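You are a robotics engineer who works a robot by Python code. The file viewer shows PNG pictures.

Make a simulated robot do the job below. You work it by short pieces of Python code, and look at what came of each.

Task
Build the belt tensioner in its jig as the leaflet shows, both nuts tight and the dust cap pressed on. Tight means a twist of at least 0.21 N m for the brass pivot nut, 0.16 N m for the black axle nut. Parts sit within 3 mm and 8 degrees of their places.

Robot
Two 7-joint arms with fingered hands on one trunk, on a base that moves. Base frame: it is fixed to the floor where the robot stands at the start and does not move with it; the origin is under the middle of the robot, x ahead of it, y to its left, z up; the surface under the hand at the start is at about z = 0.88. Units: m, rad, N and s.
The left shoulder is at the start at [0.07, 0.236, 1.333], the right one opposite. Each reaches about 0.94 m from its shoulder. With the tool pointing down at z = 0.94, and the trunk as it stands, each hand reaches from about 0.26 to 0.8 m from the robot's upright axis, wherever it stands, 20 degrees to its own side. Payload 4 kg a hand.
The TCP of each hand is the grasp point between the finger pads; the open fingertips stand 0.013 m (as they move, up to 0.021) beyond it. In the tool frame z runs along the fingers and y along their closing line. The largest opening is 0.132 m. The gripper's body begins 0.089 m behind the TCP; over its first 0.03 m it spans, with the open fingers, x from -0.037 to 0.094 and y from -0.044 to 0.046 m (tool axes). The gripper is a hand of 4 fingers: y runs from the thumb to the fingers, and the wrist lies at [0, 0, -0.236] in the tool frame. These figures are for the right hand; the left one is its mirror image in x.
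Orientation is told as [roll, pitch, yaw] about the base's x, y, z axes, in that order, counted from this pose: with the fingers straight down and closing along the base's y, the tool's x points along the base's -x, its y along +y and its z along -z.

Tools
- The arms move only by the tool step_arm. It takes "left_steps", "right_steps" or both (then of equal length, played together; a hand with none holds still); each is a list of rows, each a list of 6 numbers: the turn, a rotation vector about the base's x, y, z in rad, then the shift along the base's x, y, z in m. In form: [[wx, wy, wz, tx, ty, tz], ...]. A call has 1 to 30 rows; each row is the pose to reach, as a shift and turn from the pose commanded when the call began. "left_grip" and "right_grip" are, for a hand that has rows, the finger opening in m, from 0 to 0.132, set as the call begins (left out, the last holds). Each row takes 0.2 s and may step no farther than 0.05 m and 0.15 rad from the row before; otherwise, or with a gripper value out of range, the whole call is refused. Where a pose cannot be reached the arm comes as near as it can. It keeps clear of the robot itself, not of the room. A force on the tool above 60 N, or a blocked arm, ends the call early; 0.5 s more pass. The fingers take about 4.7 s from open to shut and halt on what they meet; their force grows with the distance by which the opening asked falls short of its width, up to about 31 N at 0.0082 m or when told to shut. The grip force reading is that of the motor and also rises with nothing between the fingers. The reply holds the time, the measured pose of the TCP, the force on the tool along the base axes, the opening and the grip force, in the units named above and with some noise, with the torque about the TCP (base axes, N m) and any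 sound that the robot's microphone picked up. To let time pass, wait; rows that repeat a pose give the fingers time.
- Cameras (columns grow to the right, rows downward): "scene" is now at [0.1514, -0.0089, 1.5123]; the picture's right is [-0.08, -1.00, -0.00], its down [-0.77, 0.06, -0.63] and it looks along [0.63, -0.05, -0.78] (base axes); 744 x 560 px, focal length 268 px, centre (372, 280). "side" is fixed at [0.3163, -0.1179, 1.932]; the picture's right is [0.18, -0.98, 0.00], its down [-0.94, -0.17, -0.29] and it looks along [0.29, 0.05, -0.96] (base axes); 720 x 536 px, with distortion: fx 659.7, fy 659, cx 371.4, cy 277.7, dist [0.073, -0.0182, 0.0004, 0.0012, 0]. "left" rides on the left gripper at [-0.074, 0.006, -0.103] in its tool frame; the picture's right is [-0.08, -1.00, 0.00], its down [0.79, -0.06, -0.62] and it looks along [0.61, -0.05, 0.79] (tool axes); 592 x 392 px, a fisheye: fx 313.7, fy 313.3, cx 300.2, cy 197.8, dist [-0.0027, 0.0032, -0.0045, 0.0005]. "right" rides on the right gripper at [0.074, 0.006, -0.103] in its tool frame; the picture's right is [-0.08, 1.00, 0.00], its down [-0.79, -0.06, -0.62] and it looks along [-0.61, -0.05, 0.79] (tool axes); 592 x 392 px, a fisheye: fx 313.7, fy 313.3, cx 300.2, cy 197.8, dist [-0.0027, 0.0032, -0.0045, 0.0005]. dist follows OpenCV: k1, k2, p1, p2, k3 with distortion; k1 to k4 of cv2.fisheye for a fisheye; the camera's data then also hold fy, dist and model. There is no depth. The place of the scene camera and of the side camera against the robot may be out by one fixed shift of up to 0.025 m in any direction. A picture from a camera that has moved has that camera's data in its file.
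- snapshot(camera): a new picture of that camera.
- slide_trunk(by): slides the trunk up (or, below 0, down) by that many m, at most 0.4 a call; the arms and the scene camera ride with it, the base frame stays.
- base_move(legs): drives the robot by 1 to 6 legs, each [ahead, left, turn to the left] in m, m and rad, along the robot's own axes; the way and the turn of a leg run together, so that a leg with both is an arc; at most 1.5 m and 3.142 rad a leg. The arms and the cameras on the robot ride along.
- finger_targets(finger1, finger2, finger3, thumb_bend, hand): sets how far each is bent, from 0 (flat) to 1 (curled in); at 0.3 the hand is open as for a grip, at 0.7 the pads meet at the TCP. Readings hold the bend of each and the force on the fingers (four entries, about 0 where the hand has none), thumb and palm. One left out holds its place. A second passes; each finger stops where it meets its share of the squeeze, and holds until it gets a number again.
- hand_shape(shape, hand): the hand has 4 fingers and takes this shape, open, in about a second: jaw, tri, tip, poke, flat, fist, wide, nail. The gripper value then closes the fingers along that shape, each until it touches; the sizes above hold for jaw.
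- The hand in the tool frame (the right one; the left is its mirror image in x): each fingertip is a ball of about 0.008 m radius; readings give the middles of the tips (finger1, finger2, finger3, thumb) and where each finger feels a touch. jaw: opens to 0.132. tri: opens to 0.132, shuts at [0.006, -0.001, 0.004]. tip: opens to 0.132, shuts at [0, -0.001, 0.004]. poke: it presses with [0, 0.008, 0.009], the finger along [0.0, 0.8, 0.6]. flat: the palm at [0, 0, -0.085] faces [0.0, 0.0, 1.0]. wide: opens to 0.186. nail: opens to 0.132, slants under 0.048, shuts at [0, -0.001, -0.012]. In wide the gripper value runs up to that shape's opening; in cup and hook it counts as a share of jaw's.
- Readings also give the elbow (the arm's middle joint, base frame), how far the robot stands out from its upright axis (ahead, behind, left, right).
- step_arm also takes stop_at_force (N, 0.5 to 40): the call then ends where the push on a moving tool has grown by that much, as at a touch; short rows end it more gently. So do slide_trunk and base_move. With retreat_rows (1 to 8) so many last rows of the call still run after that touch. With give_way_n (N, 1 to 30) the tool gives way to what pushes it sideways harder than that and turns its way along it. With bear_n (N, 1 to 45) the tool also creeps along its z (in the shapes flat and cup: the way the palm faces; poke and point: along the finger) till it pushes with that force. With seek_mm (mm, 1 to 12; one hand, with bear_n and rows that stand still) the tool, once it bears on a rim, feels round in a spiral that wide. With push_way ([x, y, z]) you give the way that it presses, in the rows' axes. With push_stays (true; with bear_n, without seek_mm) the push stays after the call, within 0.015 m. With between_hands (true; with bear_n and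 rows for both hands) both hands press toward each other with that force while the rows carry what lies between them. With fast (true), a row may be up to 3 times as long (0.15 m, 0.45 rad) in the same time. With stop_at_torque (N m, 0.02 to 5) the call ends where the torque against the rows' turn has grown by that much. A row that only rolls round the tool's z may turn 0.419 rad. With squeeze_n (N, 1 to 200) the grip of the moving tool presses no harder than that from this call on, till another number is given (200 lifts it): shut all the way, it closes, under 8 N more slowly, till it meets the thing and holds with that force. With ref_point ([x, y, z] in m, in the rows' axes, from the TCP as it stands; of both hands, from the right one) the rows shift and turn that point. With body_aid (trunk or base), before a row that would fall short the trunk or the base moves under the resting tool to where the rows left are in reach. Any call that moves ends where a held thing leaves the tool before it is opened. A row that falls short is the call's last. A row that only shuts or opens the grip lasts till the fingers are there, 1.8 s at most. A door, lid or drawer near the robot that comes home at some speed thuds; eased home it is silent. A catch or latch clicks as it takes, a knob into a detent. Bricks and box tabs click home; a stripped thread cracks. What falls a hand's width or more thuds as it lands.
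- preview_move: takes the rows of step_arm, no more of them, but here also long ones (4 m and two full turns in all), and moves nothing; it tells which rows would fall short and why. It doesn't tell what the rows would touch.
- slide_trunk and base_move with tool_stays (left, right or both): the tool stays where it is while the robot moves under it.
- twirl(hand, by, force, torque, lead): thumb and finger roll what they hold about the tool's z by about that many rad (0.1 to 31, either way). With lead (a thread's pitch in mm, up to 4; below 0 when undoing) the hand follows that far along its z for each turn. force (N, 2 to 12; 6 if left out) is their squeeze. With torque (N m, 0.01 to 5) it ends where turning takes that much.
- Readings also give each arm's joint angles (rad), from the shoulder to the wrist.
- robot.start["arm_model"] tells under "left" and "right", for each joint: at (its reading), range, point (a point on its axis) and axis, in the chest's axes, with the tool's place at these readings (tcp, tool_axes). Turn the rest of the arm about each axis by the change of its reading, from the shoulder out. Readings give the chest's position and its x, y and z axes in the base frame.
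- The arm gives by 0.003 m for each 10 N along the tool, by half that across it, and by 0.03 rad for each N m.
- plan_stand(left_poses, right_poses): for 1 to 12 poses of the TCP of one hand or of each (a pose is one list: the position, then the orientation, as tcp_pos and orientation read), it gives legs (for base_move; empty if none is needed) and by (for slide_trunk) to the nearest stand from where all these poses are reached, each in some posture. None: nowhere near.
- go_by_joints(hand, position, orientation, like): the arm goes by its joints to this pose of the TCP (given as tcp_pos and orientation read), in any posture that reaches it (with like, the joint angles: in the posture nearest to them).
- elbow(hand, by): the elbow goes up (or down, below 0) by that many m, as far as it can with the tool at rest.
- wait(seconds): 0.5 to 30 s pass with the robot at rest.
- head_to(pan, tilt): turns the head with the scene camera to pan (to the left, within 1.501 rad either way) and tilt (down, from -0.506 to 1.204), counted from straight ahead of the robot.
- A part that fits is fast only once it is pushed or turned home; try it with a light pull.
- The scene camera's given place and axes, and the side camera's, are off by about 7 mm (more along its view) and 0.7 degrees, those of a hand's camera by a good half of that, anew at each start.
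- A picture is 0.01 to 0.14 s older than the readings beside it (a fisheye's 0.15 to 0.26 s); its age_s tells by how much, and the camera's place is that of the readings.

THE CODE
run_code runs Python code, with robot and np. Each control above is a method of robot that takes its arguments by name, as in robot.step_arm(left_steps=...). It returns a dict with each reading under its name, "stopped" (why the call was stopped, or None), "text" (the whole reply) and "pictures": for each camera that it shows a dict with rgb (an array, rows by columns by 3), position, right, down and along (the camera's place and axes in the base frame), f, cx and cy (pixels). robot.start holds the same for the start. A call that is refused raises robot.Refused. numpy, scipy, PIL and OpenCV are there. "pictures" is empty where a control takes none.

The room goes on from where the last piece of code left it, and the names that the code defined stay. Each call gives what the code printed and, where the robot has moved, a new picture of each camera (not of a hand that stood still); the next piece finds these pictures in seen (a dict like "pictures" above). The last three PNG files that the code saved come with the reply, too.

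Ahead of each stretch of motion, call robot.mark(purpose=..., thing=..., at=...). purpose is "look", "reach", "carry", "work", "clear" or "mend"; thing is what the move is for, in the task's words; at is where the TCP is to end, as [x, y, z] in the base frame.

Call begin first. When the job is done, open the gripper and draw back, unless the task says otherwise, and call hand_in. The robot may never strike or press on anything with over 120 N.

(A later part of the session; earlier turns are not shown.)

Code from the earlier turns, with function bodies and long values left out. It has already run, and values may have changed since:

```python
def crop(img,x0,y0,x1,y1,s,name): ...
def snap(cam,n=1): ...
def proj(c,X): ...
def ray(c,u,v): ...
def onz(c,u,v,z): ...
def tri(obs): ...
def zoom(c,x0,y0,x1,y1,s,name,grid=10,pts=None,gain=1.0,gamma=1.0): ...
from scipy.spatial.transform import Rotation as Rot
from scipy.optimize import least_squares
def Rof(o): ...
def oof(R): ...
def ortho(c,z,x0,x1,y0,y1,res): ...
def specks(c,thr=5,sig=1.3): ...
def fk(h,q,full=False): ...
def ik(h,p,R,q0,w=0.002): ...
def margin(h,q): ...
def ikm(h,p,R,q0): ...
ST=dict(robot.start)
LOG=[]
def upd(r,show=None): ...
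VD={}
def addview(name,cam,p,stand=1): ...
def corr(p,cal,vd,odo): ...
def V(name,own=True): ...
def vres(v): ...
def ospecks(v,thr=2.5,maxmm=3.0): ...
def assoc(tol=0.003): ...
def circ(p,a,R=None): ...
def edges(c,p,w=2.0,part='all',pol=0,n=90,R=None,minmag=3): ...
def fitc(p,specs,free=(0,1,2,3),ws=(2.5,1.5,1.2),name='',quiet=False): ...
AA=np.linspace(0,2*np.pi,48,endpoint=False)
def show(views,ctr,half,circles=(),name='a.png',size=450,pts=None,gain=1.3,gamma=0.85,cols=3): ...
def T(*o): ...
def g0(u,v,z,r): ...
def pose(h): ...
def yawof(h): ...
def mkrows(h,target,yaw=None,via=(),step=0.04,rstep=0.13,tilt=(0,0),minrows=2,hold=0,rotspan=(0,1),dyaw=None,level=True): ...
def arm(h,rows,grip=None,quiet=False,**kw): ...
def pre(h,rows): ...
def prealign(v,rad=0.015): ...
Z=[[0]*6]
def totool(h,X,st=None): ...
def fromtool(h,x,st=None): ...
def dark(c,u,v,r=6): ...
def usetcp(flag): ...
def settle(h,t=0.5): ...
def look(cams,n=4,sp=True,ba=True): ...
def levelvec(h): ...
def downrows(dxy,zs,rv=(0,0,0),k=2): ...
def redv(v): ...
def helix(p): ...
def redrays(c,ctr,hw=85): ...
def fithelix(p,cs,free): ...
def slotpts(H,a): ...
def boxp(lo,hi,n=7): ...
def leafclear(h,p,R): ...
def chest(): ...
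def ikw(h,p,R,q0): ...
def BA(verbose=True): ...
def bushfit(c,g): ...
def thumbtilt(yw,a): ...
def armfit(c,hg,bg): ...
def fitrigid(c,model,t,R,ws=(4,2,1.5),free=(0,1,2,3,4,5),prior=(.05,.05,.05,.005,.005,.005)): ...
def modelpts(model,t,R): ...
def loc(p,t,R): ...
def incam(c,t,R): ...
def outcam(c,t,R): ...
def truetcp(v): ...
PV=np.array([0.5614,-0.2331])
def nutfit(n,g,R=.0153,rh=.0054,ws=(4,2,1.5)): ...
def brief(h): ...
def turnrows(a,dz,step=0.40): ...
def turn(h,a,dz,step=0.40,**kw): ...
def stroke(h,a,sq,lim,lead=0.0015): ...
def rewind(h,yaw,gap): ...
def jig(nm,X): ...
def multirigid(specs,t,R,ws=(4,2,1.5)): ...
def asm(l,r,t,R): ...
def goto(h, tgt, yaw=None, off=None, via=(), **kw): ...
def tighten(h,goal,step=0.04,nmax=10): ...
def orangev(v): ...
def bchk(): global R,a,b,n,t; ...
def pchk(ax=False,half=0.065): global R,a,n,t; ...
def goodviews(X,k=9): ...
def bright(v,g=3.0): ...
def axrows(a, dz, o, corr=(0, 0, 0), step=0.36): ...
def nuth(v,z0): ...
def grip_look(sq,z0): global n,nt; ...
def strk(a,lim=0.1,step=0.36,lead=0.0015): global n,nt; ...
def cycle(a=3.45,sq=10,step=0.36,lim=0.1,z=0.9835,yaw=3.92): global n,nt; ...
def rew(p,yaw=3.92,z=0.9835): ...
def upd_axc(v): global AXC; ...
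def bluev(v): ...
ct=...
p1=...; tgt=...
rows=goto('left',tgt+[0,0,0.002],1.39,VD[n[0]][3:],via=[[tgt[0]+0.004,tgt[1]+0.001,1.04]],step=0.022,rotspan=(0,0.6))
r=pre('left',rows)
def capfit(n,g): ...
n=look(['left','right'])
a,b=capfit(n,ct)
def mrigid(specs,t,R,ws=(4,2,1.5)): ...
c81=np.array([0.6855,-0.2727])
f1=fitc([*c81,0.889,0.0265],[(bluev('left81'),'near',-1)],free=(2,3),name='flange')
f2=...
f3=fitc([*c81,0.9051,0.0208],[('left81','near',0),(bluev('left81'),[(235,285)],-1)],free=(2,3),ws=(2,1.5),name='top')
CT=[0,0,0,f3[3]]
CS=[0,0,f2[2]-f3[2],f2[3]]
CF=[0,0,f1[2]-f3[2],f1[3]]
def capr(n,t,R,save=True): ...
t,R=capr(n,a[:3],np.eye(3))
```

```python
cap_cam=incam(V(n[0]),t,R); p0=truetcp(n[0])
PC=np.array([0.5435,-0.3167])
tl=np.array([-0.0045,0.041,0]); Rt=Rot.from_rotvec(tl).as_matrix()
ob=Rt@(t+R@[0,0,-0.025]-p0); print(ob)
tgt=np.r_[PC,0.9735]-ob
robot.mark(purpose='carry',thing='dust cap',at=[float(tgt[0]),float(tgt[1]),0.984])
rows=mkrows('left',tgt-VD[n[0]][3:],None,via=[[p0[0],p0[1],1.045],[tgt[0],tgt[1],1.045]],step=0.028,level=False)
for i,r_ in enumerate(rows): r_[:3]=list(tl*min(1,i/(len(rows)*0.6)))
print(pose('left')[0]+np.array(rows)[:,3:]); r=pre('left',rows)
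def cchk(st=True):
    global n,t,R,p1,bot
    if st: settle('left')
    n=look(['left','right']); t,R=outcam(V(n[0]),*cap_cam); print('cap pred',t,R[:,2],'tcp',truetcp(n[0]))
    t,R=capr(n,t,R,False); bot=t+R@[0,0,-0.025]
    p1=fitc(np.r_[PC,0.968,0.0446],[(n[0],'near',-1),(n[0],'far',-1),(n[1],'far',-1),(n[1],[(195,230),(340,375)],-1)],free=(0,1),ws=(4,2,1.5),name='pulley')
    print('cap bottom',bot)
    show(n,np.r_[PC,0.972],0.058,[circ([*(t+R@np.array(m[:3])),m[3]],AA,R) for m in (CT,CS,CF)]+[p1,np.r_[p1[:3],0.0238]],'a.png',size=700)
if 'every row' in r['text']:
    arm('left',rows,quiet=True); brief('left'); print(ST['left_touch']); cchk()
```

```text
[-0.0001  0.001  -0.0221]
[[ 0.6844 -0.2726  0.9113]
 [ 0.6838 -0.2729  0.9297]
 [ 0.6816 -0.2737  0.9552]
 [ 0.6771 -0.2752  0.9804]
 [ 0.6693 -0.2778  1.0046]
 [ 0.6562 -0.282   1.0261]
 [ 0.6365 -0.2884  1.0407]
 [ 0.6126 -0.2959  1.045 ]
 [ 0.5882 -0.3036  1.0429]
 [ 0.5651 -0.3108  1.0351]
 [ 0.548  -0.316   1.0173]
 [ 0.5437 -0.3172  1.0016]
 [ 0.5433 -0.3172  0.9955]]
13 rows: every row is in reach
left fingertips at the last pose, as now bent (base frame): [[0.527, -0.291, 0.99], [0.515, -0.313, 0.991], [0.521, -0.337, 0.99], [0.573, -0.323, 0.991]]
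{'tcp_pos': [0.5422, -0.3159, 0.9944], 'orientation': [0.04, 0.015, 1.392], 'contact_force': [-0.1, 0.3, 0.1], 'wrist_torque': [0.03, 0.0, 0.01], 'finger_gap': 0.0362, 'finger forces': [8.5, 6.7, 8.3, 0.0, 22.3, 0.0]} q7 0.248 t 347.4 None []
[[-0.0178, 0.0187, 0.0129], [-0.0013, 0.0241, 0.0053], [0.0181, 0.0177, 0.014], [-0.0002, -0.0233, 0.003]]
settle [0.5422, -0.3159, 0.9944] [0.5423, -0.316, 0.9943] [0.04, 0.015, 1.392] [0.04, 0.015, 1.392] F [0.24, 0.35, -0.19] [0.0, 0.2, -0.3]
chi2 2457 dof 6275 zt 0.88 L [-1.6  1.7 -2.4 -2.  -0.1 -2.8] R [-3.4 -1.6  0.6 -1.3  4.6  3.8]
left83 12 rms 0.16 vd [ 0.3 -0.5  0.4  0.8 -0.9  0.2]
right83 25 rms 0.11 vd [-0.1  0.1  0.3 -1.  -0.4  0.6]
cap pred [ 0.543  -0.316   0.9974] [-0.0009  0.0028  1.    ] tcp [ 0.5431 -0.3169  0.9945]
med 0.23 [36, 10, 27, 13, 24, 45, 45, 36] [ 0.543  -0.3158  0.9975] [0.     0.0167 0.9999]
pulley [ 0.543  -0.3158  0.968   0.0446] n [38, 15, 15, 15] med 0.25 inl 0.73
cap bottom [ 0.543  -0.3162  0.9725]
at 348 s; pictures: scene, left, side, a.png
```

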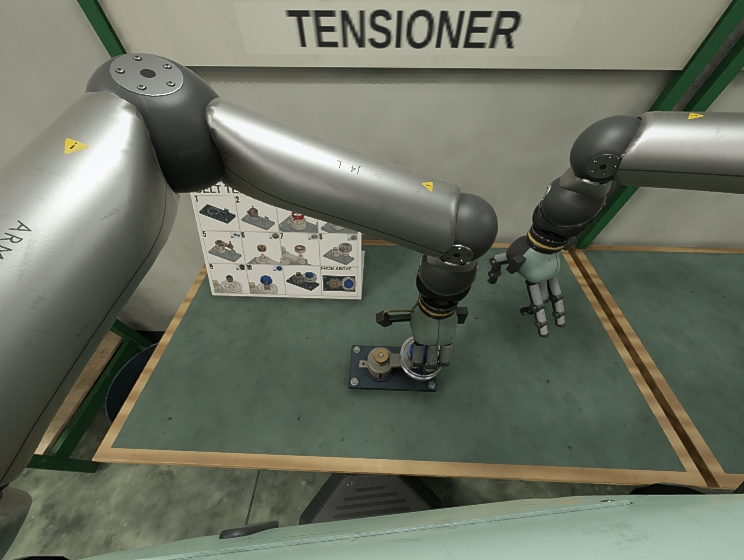

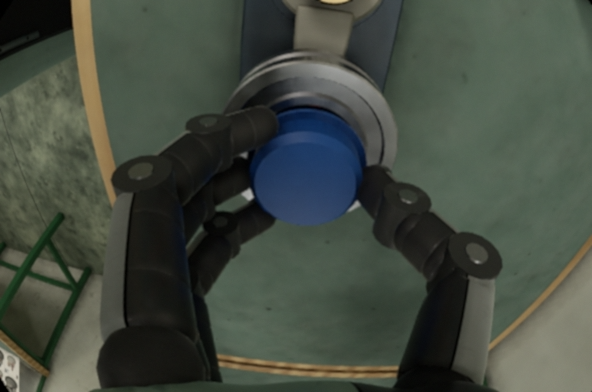

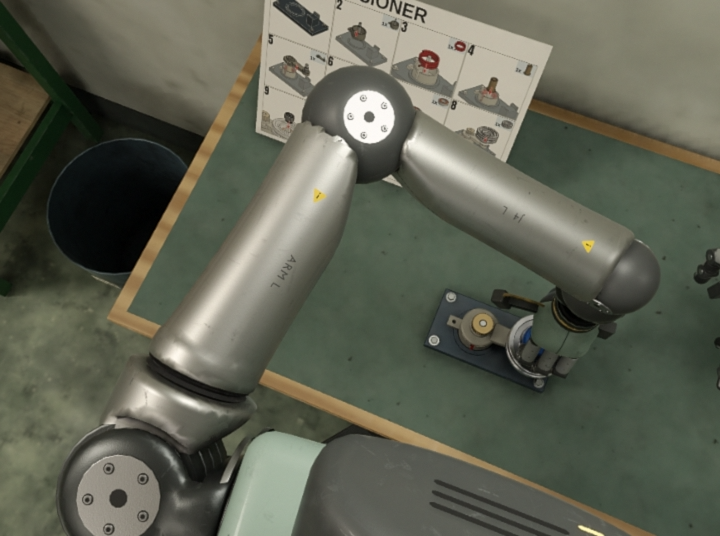

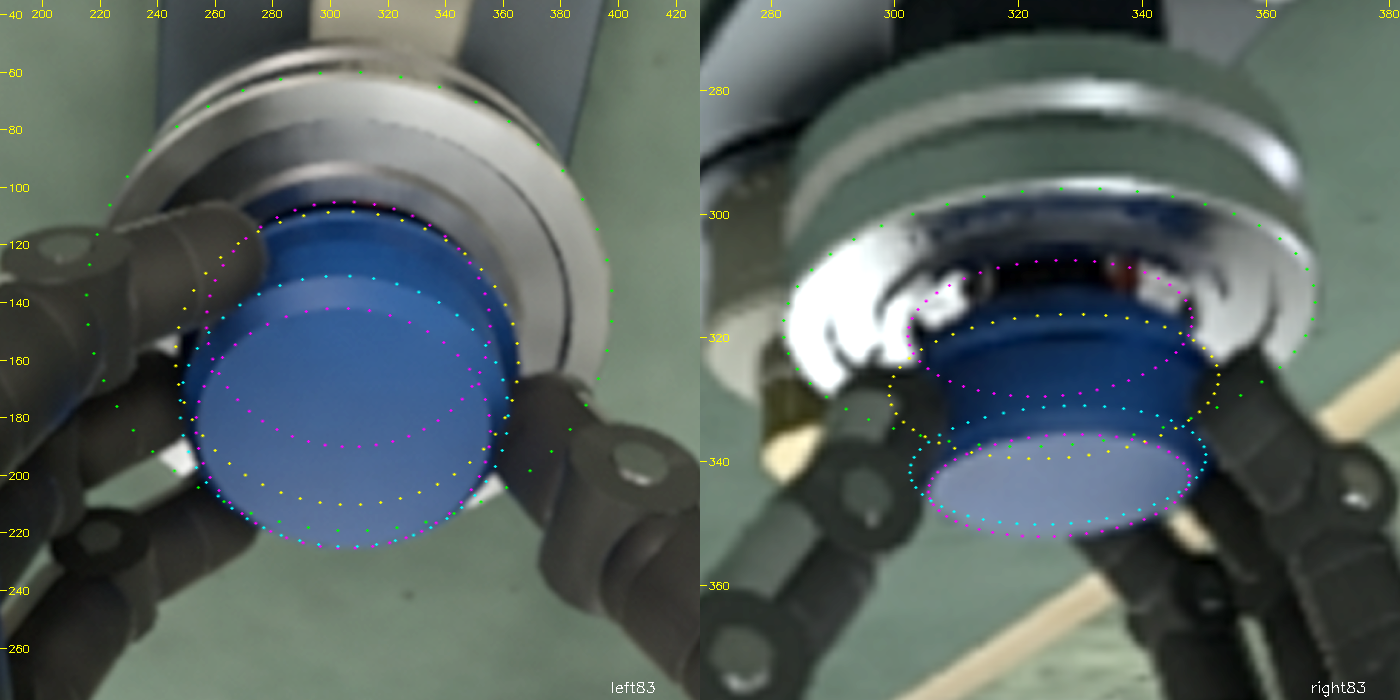

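```python
arm('left',downrows([0.0002,-0.0003],[0.001,0.0025,0.004,0.0055,0.007,0.0085,0.010,0.0115,0.013,0.0145],rv=(0.006,0.001,0),k=2),stop_at_force=4,quiet=True); brief('left'); print(ST['left_touch']); cchk()
```

```text
{'tcp_pos': [0.5439, -0.318, 0.985], 'orientation': [0.041, 0.003, 1.392], 'contact_force': [-0.6, -0.9, -0.3], 'wrist_torque': [-0.01, 0.03, 0.02], 'finger_gap': 0.0358, 'finger forces': [9.2, 6.5, 8.9, 0.0, 22.3, 0.0]} q7 0.237 t 350.3 stopped in row 9 (left hand): the force on the tool changed by as much as was asked; the commanded pose now lies on the row's line, as far along as the tool got []
[[-0.0178, 0.0191, 0.0132], [-0.0013, 0.0237, 0.005], [0.0176, 0.0176, 0.0141], [-0.0004, -0.0244, 0.0032]]
settle [0.5439, -0.318, 0.985] [0.5439, -0.318, 0.985] [0.041, 0.003, 1.392] [0.041, 0.003, 1.392] F [-0.74, 0.09, 0.31] [-1.7, 0.1, 1.1]
chi2 2491 dof 6355 zt 0.88 L [-1.6  1.8 -2.5 -2.  -0.1 -2.8] R [-3.4 -1.6  0.5 -1.3  4.6  3.8]
left84 13 rms 0.23 vd [-0.4  0.6  0.6 -0.   0.3 -0.1]
right84 27 rms 0.12 vd [-0.2  0.2  0.3 -0.9 -0.4  0.6]
cap pred [ 0.5438 -0.3168  0.9878] [-0.0009 -0.0085  1.    ] tcp [ 0.5439 -0.3177  0.9849]
med 0.19 [36, 8, 27, 13, 24, 45, 45, 39] [ 0.544  -0.3168  0.9876] [0.0079 0.0119 0.9999]
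pulley [ 0.5438 -0.3161  0.968   0.0446] n [37, 21, 18, 16] med 0.23 inl 0.74
cap bottom [ 0.5438 -0.3171  0.9626]
at 351 s; pictures: scene, left, side, a.png
```

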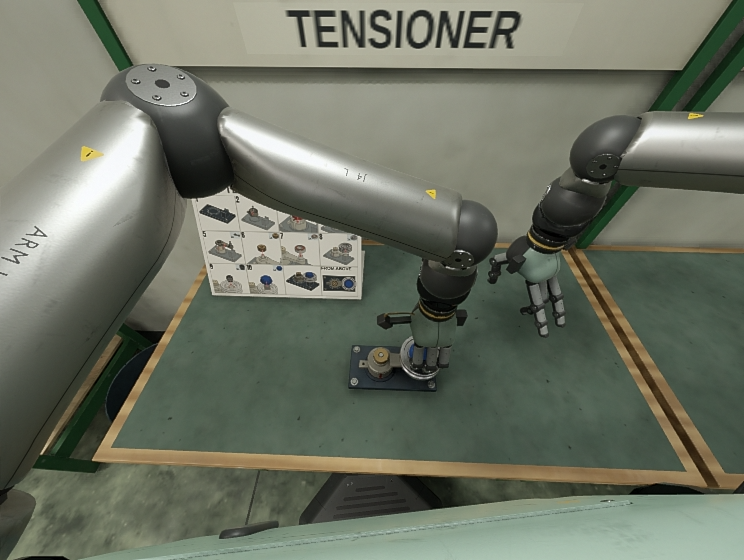

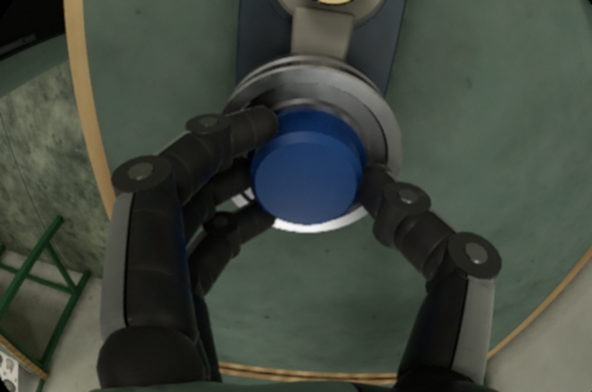

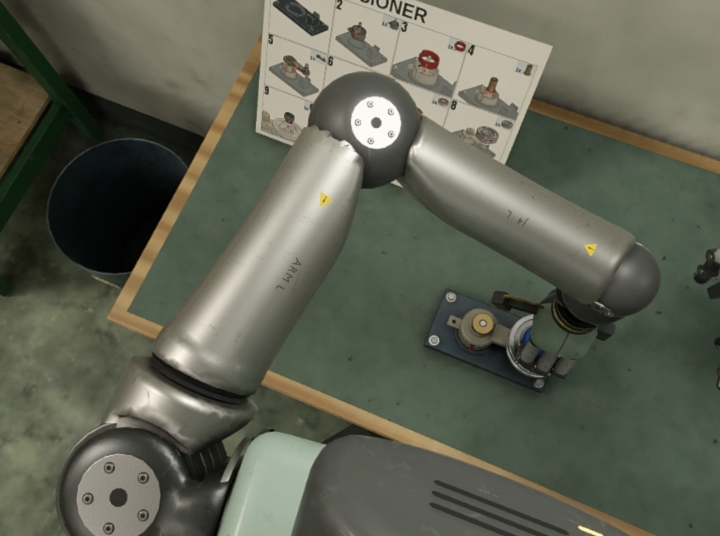

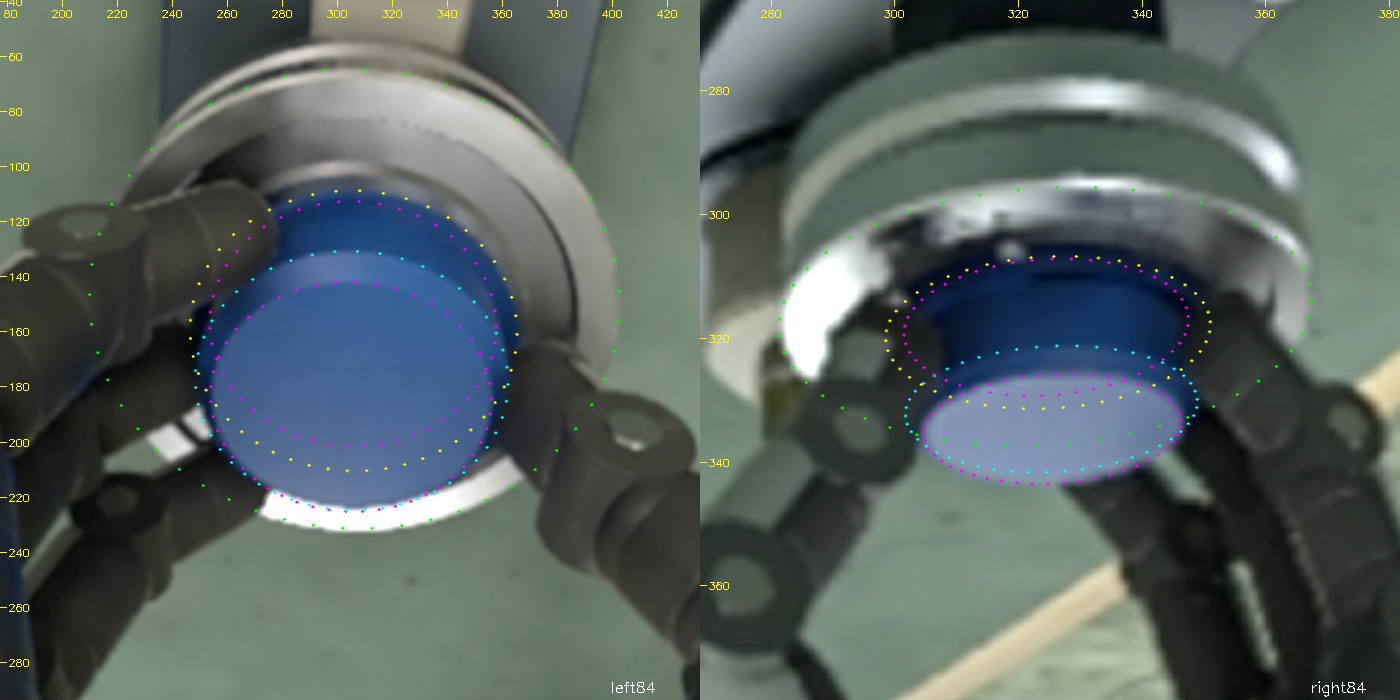

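```python
robot.mark(purpose='work',thing='dust cap',at=[0.544,-0.3177,0.983])
arm('left',[[0,0,0,0,0,-z] for z in (0.0015,0.003,0.0045,0.006,0.007,0.007)],quiet=False); cchk(False)
```

```text
time_s: 352.1 | left_tcp_pos: [0.5435, -0.3171, 0.9836] | left_orientation: [0.041, 0.005, 1.392] | left_contact_force: [-1.4, 1.0, 11.7] | left_wrist_torque: [0.09, 0.07, -0.01] | left_finger_gap: 0.0362 | left_gripper_force: 24.3 | left_shape: jaw | left_bend: [0.62, 0.57, 0.63, 0.57] | left_finger forces: [11.6, 6.4, 9.7, 0.0, 26.9, 0.0] | left_fingertips: [[-0.0237, 0.0212, 0.0044], [-0.0001, 0.0294, 0.0054], [0.0231, 0.0188, 0.0062], [0.0, -0.0297, 0.0037]] | left_touch: [[-0.0184, 0.0186, 0.0129], [-0.0007, 0.0231, 0.0053], [0.0184, 0.0179, 0.0139], [-0.0004, -0.0254, 0.0048]] | left_joint angles: [1.798, -0.197, -1.888, 1.695, -1.169, 0.213, 0.234] | left joints allow a turn about the tool's z of: [2.618, -2.793] | robot x, y, heading: [0.1872, -0.1556, -0.089] | chest position: [0.1909, -0.1576, 1.3301] | heard: snap
chi2 2529 dof 6441 zt 0.88 L [-1.6  1.8 -2.5 -2.  -0.1 -2.8] R [-3.4 -1.6  0.5 -1.3  4.6  3.8]
left85 14 rms 0.26 vd [ 0.5  0.3  0.6  0.  -0.5 -0.4]
right85 29 rms 0.1 vd [-0.4 -0.3  0.1 -1.2 -0.   1. ]
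cap pred [ 0.5435 -0.3167  0.9861] [-0.0009 -0.0074  1.    ] tcp [ 0.5435 -0.3176  0.9832]
med 0.24 [34, 9, 27, 13, 24, 45, 45, 40] [ 0.5437 -0.3169  0.9862] [0.0058 0.0022 1.    ]
pulley [ 0.5439 -0.3161  0.968   0.0446] n [36, 26, 16, 15] med 0.36 inl 0.7
cap bottom [ 0.5436 -0.3169  0.9612]
at 352 s; pictures: scene, side, a.png
```

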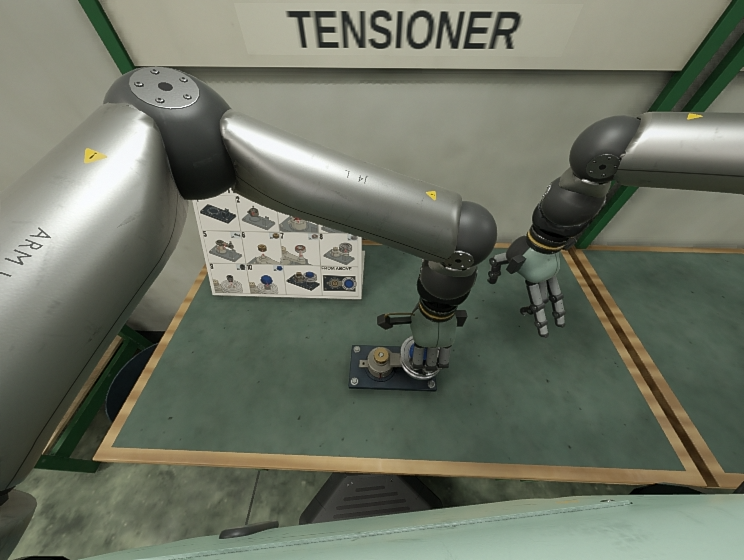

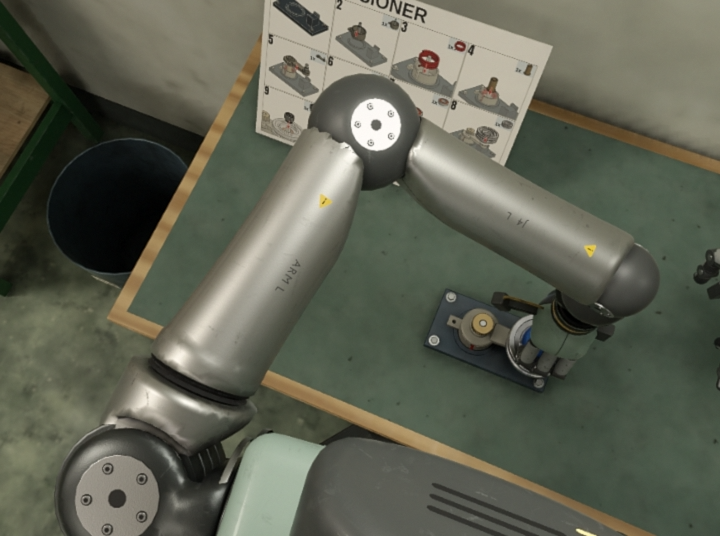

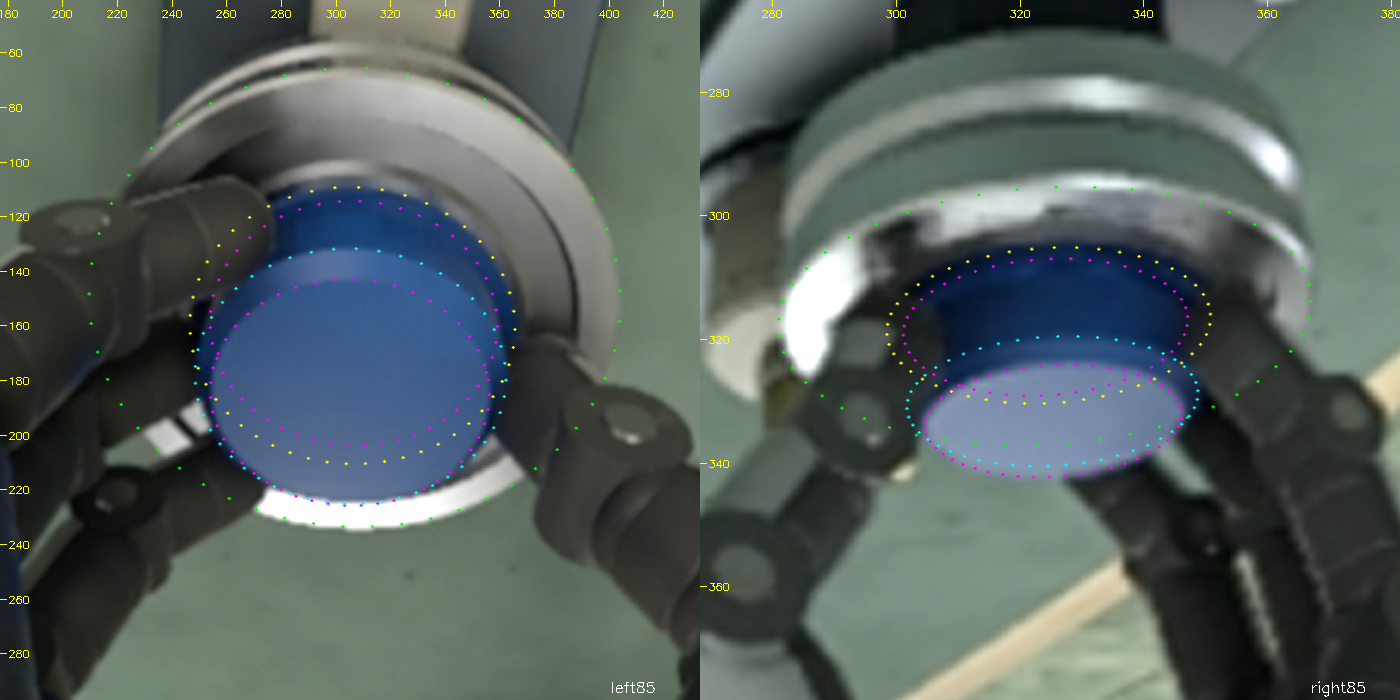

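```python
arm('left',[[0,0,0,0.0001,0,z] for z in (0.0015,0.003,0.0042,0.0047,0.0047,0.0047)],quiet=True); brief('left'); print(ST['left_mean force'])
for i in range(3):
    if ST['left_mean force'][2]<-1.7: break
    arm('left',[[0,0,0,0,0,0.0006]]*3,quiet=True); brief('left'); print(ST['left_mean force'])
cchk(False)
```

```text
{'tcp_pos': [0.5436, -0.3171, 0.9838], 'orientation': [0.041, 0.003, 1.392], 'contact_force': [-1.9, 1.3, 2.3], 'wrist_torque': [-0.01, 0.03, 0.0], 'finger_gap': 0.0361, 'finger forces': [10.6, 6.6, 9.4, 0.1, 23.3, 0.0]} q7 0.236 t 353.4 None []
[-1.31, 0.8, 2.67]
{'tcp_pos': [0.5445, -0.3169, 0.9843], 'orientation': [0.041, 0.003, 1.392], 'contact_force': [-1.9, 0.9, 0.5], 'wrist_torque': [0.01, 0.02, 0.04], 'finger_gap': 0.0361, 'finger forces': [10.6, 6.8, 9.7, 0.0, 22.6, 0.0]} q7 0.234 t 354.1 None []
[-1.81, 0.69, -0.18]
{'tcp_pos': [0.5447, -0.317, 0.9843], 'orientation': [0.041, 0.003, 1.392], 'contact_force': [-2.2, 0.0, 0.5], 'wrist_torque': [0.02, 0.03, 0.05], 'finger_gap': 0.0361, 'finger forces': [10.0, 6.4, 10.1, 0.0, 22.0, 0.0]} q7 0.234 t 354.8 None []
[-1.9, 0.31, 0.13]
{'tcp_pos': [0.5448, -0.3169, 0.9846], 'orientation': [0.041, 0.003, 1.392], 'contact_force': [-1.7, 1.5, -2.8], 'wrist_torque': [0.01, 0.0, -0.01], 'finger_gap': 0.0362, 'finger forces': [9.2, 6.3, 9.7, 0.0, 22.0, 0.0]} q7 0.236 t 355.5 None []
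[-0.82, 0.52, -3.08]
chi2 2559 dof 6521 zt 0.88 L [-1.6  1.8 -2.5 -2.  -0.1 -2.8] R [-3.3 -1.6  0.5 -1.3  4.7  3.8]
left86 14 rms 0.21 vd [ 0.   0.9  0.9 -0.2 -0.8 -0.8]
right86 26 rms 0.08 vd [ 0.2  0.6  0.2 -1.  -0.1  0.8]
cap pred [ 0.5445 -0.3169  0.9867] [-0.0006 -0.0089  1.    ] tcp [ 0.5446 -0.3177  0.9838]
med 0.21 [36, 8, 27, 13, 24, 45, 44, 38] [ 0.5451 -0.317   0.9865] [0.0177 0.0052 0.9998]
pulley [ 0.545  -0.3163  0.968   0.0446] n [34, 25, 18, 17] med 0.27 inl 0.65
cap bottom [ 0.5446 -0.3171  0.9615]
at 356 s; pictures: scene, side, a.png
```

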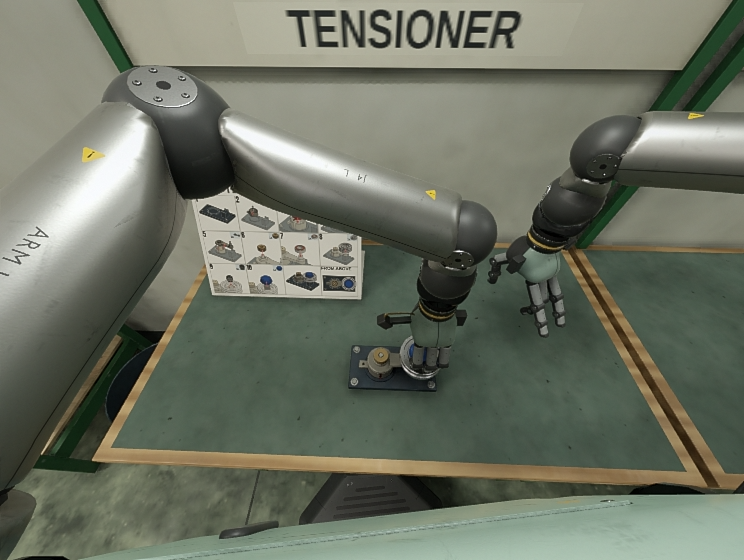

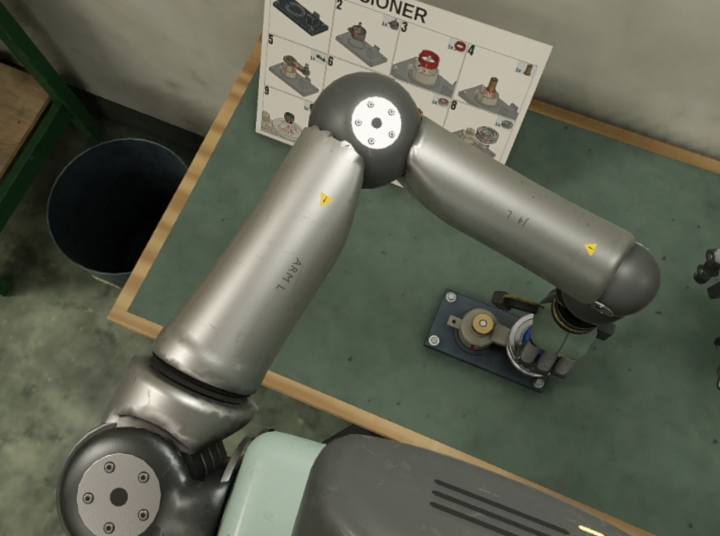

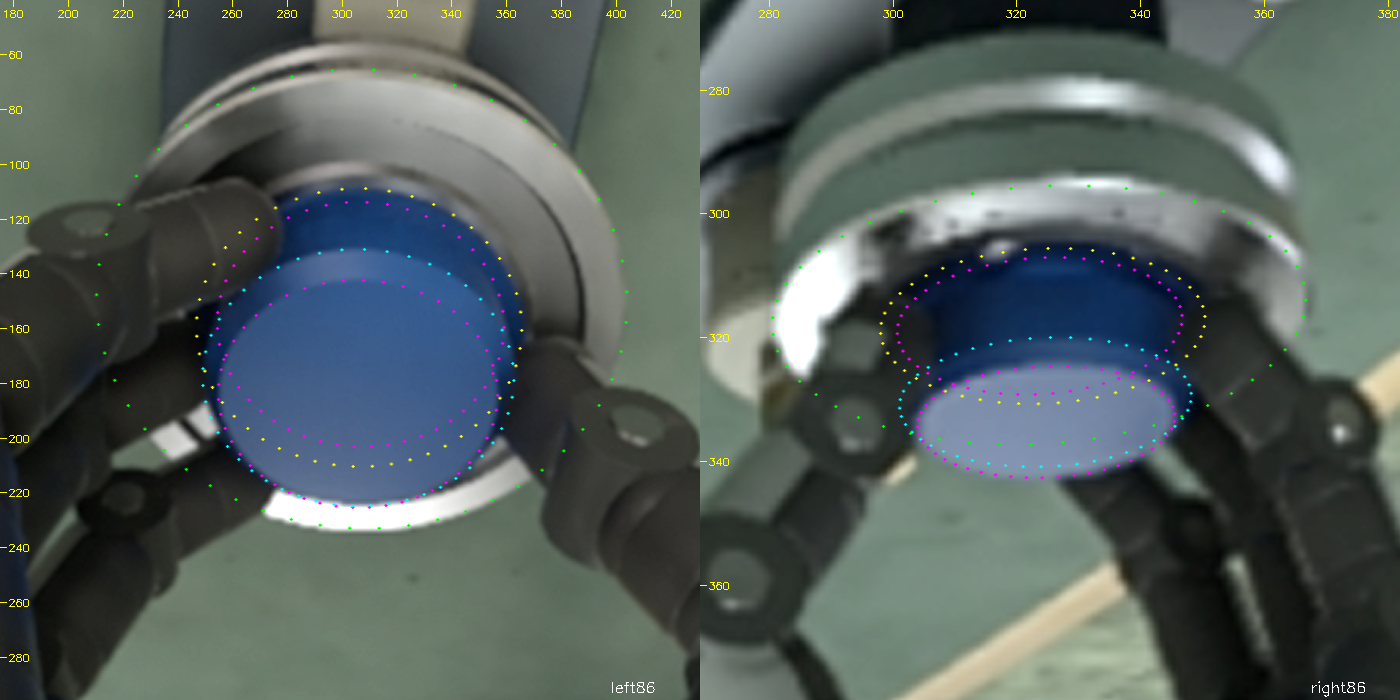

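```python
end=np.array([0.56,-0.10,1.07])
robot.mark(purpose='clear',thing='dust cap',at=[float(x) for x in end])
arm('left',[[0,0,0,-0.0006,0,-0.0006]]*4,grip=0.068,quiet=True); brief('left')
if max(ST['left_finger forces'])<0.8 and not ST['stopped']:
    p0=pose('left')[0]
    arm('left',mkrows('left',end,1.39,via=[p0+[0,0,0.05],p0+[0,0.01,0.09]],step=0.035,rotspan=(0.2,1)),grip=0.10,quiet=True); brief('left')
    settle('left'); n=look(['left','right','side','scene'])
    a=fitc(np.r_[0.5443,-0.3168,0.9862,0.0208],[(v,'near',-1) for v in n[:2]]+[(bluev(v),'far',-1) for v in n[:2]],free=(0,1,2),ws=(2,1.5),name='cap top')
    p1=fitc(np.r_[0.5443,-0.3168,0.968,0.0446],[(n[0],'all',-1),(n[1],'far',-1),(n[2],'all',-1)],free=(0,1,2),ws=(2,1.5),name='pulley')
    bnut=fitc(np.r_[PV,0.9554,0.0152],[(n[0],'all',-1),(n[1],'far',-1),(n[2],'all',-1)],free=(0,1,2),ws=(2,1.5),name='brass nut')
    show(n,np.r_[0.553,-0.275,0.94],0.12,[a,p1,bnut],'a.png',size=650,cols=2,gain=1.2)
```

```text
{'tcp_pos': [0.544, -0.3168, 0.9848], 'orientation': [0.041, 0.003, 1.392], 'contact_force': [-0.8, 0.1, -0.3], 'wrist_torque': [0.01, 0.03, 0.01], 'finger_gap': 0.069, 'finger forces': [0.0, 0.1, 0.1, 0.0, 0.0, 0.1]} q7 0.237 t 357.7 None []
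{'tcp_pos': [0.5597, -0.0997, 1.0688], 'orientation': [0.0, 0.006, 1.389], 'contact_force': [-0.7, 0.5, 0.6], 'wrist_torque': [0.0, 0.0, 0.02], 'finger_gap': 0.0984, 'finger forces': [0.0, 0.1, 0.0, 0.0, 0.0, 0.0]} q7 0.185 t 360.4 None []
settle [0.5597, -0.0997, 1.0688] [0.5595, -0.0996, 1.0688] [0.0, 0.006, 1.389] [0.0, 0.006, 1.391] F [-0.06, -0.44, 0.06] [-0.4, -0.4, 0.0]
chi2 2639 dof 6775 zt 0.88 L [-1.6  1.8 -2.6 -2.  -0.1 -2.8] R [-3.3 -1.6  0.5 -1.3  4.7  3.8]
left87 11 rms 0.15 vd [ 1.1  0.2  1.3  0.2  0.7 -0.8]
right87 27 rms 0.14 vd [-0.1  0.3  0.2 -1.1 -0.   0.8]
side87 39 rms 0.09 vd [0. 0. 0. 0. 0. 0.]
scene87 50 rms 0.12 vd [ 0.1 -0.2 -0.1 -0.2 -0.1 -0. ]
cap top [ 0.5444 -0.3171  0.9862  0.0208] n [45, 45, 45, 44] med 0.11 inl 0.97
pulley [ 0.5445 -0.3169  0.9677  0.0446] n [78, 30, 90] med 0.17 inl 0.9
brass nut [ 0.5615 -0.2335  0.9557  0.0152] n [90, 45, 90] med 0.16 inl 0.92
at 361 s; pictures: scene, left, side, a.png
```

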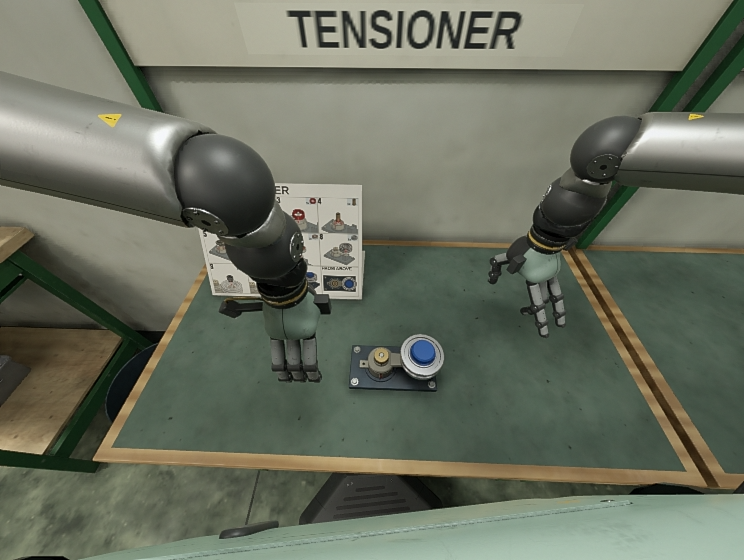

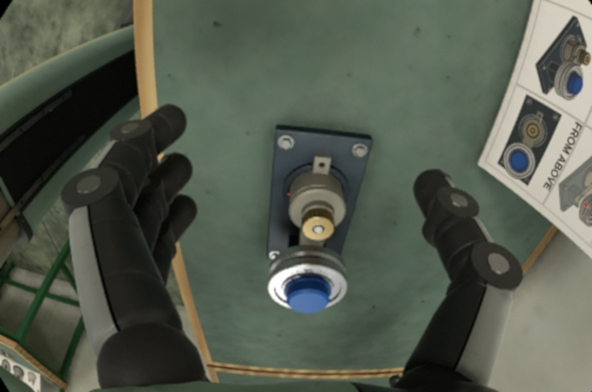

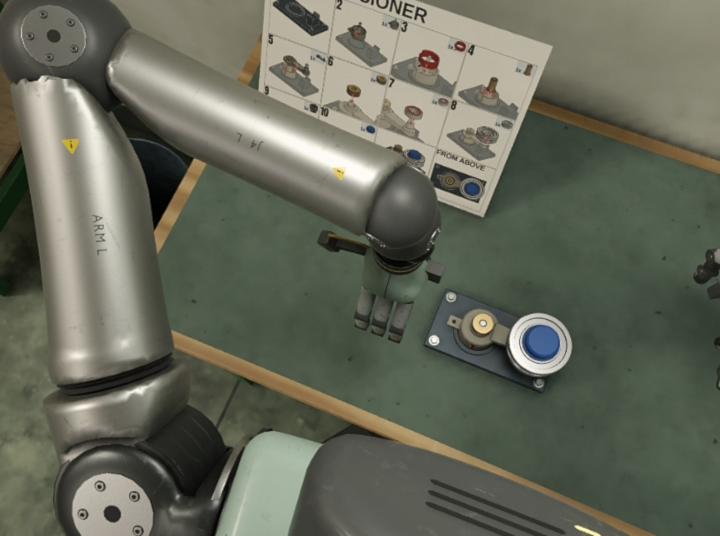

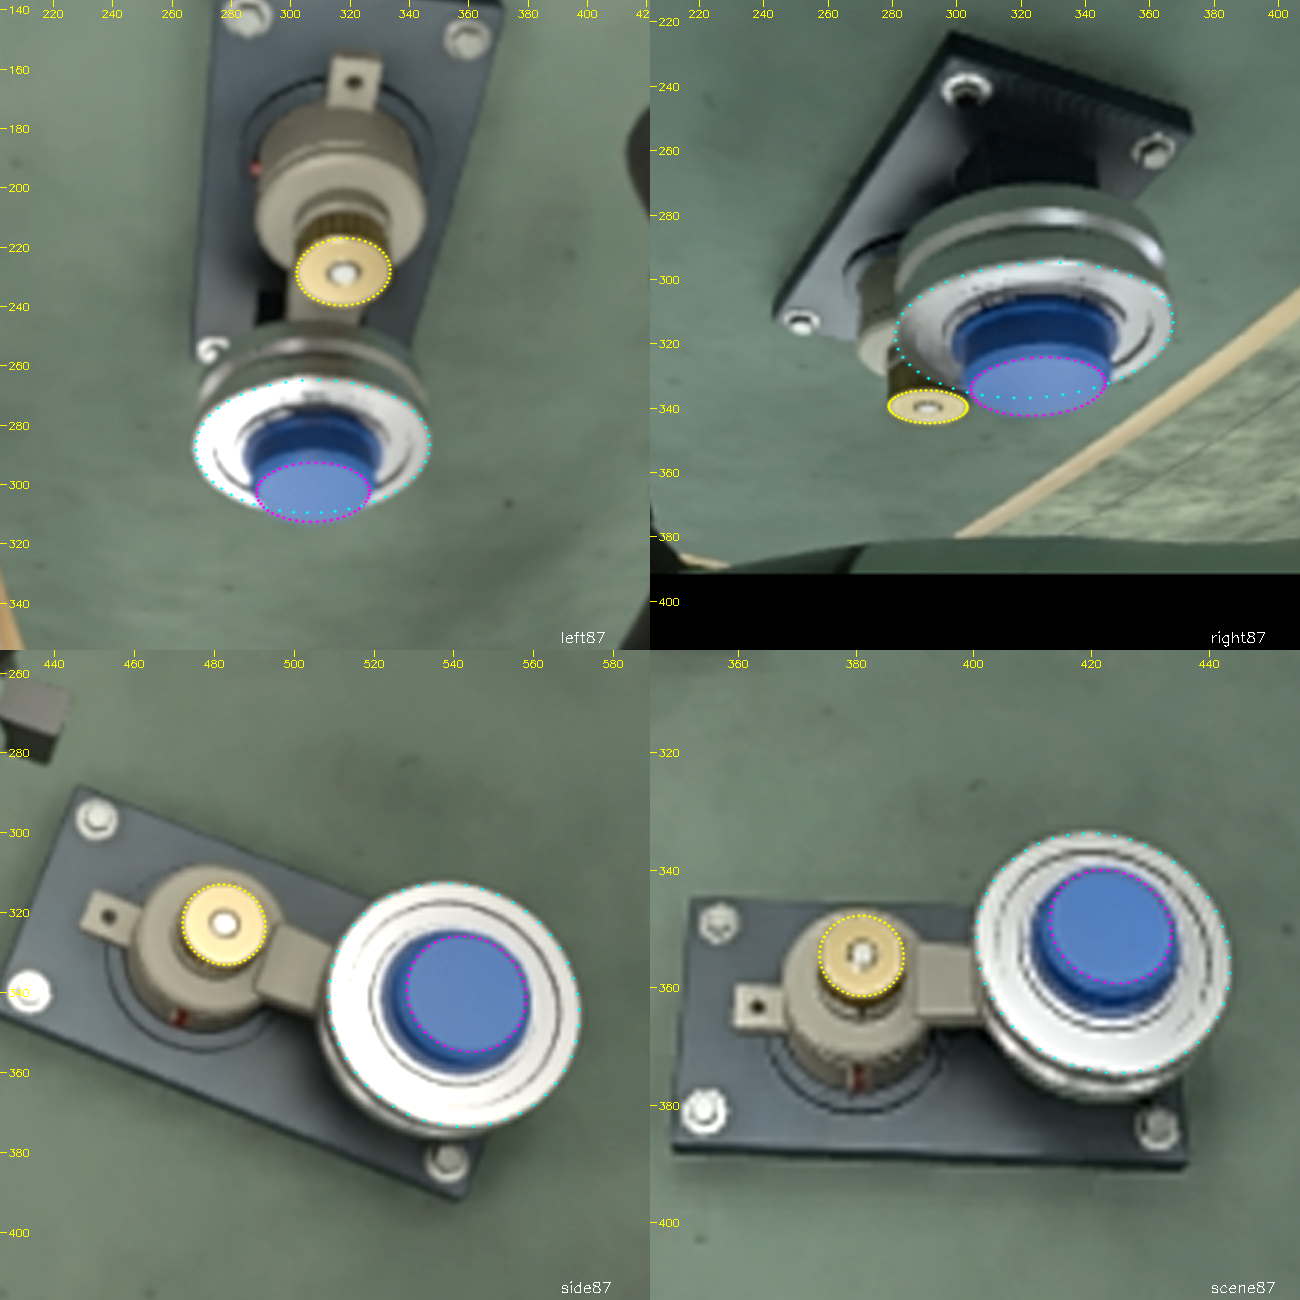

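```python
for L in LOG:
    s=[l for l in L.get('text','').split('\n') if 'heard' in l]
    if s: print(L.get('time_s'),s)
print('max force read',max((round(float(np.linalg.norm(L[k])),1),L['time_s']) for L in LOG for k in ('left_contact_force','right_contact_force') if k in L))
print(sorted({(L['stopped'] or '').split('):')[-1][:70] for L in LOG if 'stopped' in L}))
```

```text
352.1 ['heard: snap']
max force read (11.8, 352.1)
['', ' the force on the tool changed by as much as was asked; the commanded ', ' the held thing left the tool; the commanded pose is now the measured ', ' the torque grew by the amount asked; the commanded pose is now the me']
at 361 s; pictures: none, as the robot has not moved
```

Request:
hand_in()

```text
Handed in.
```

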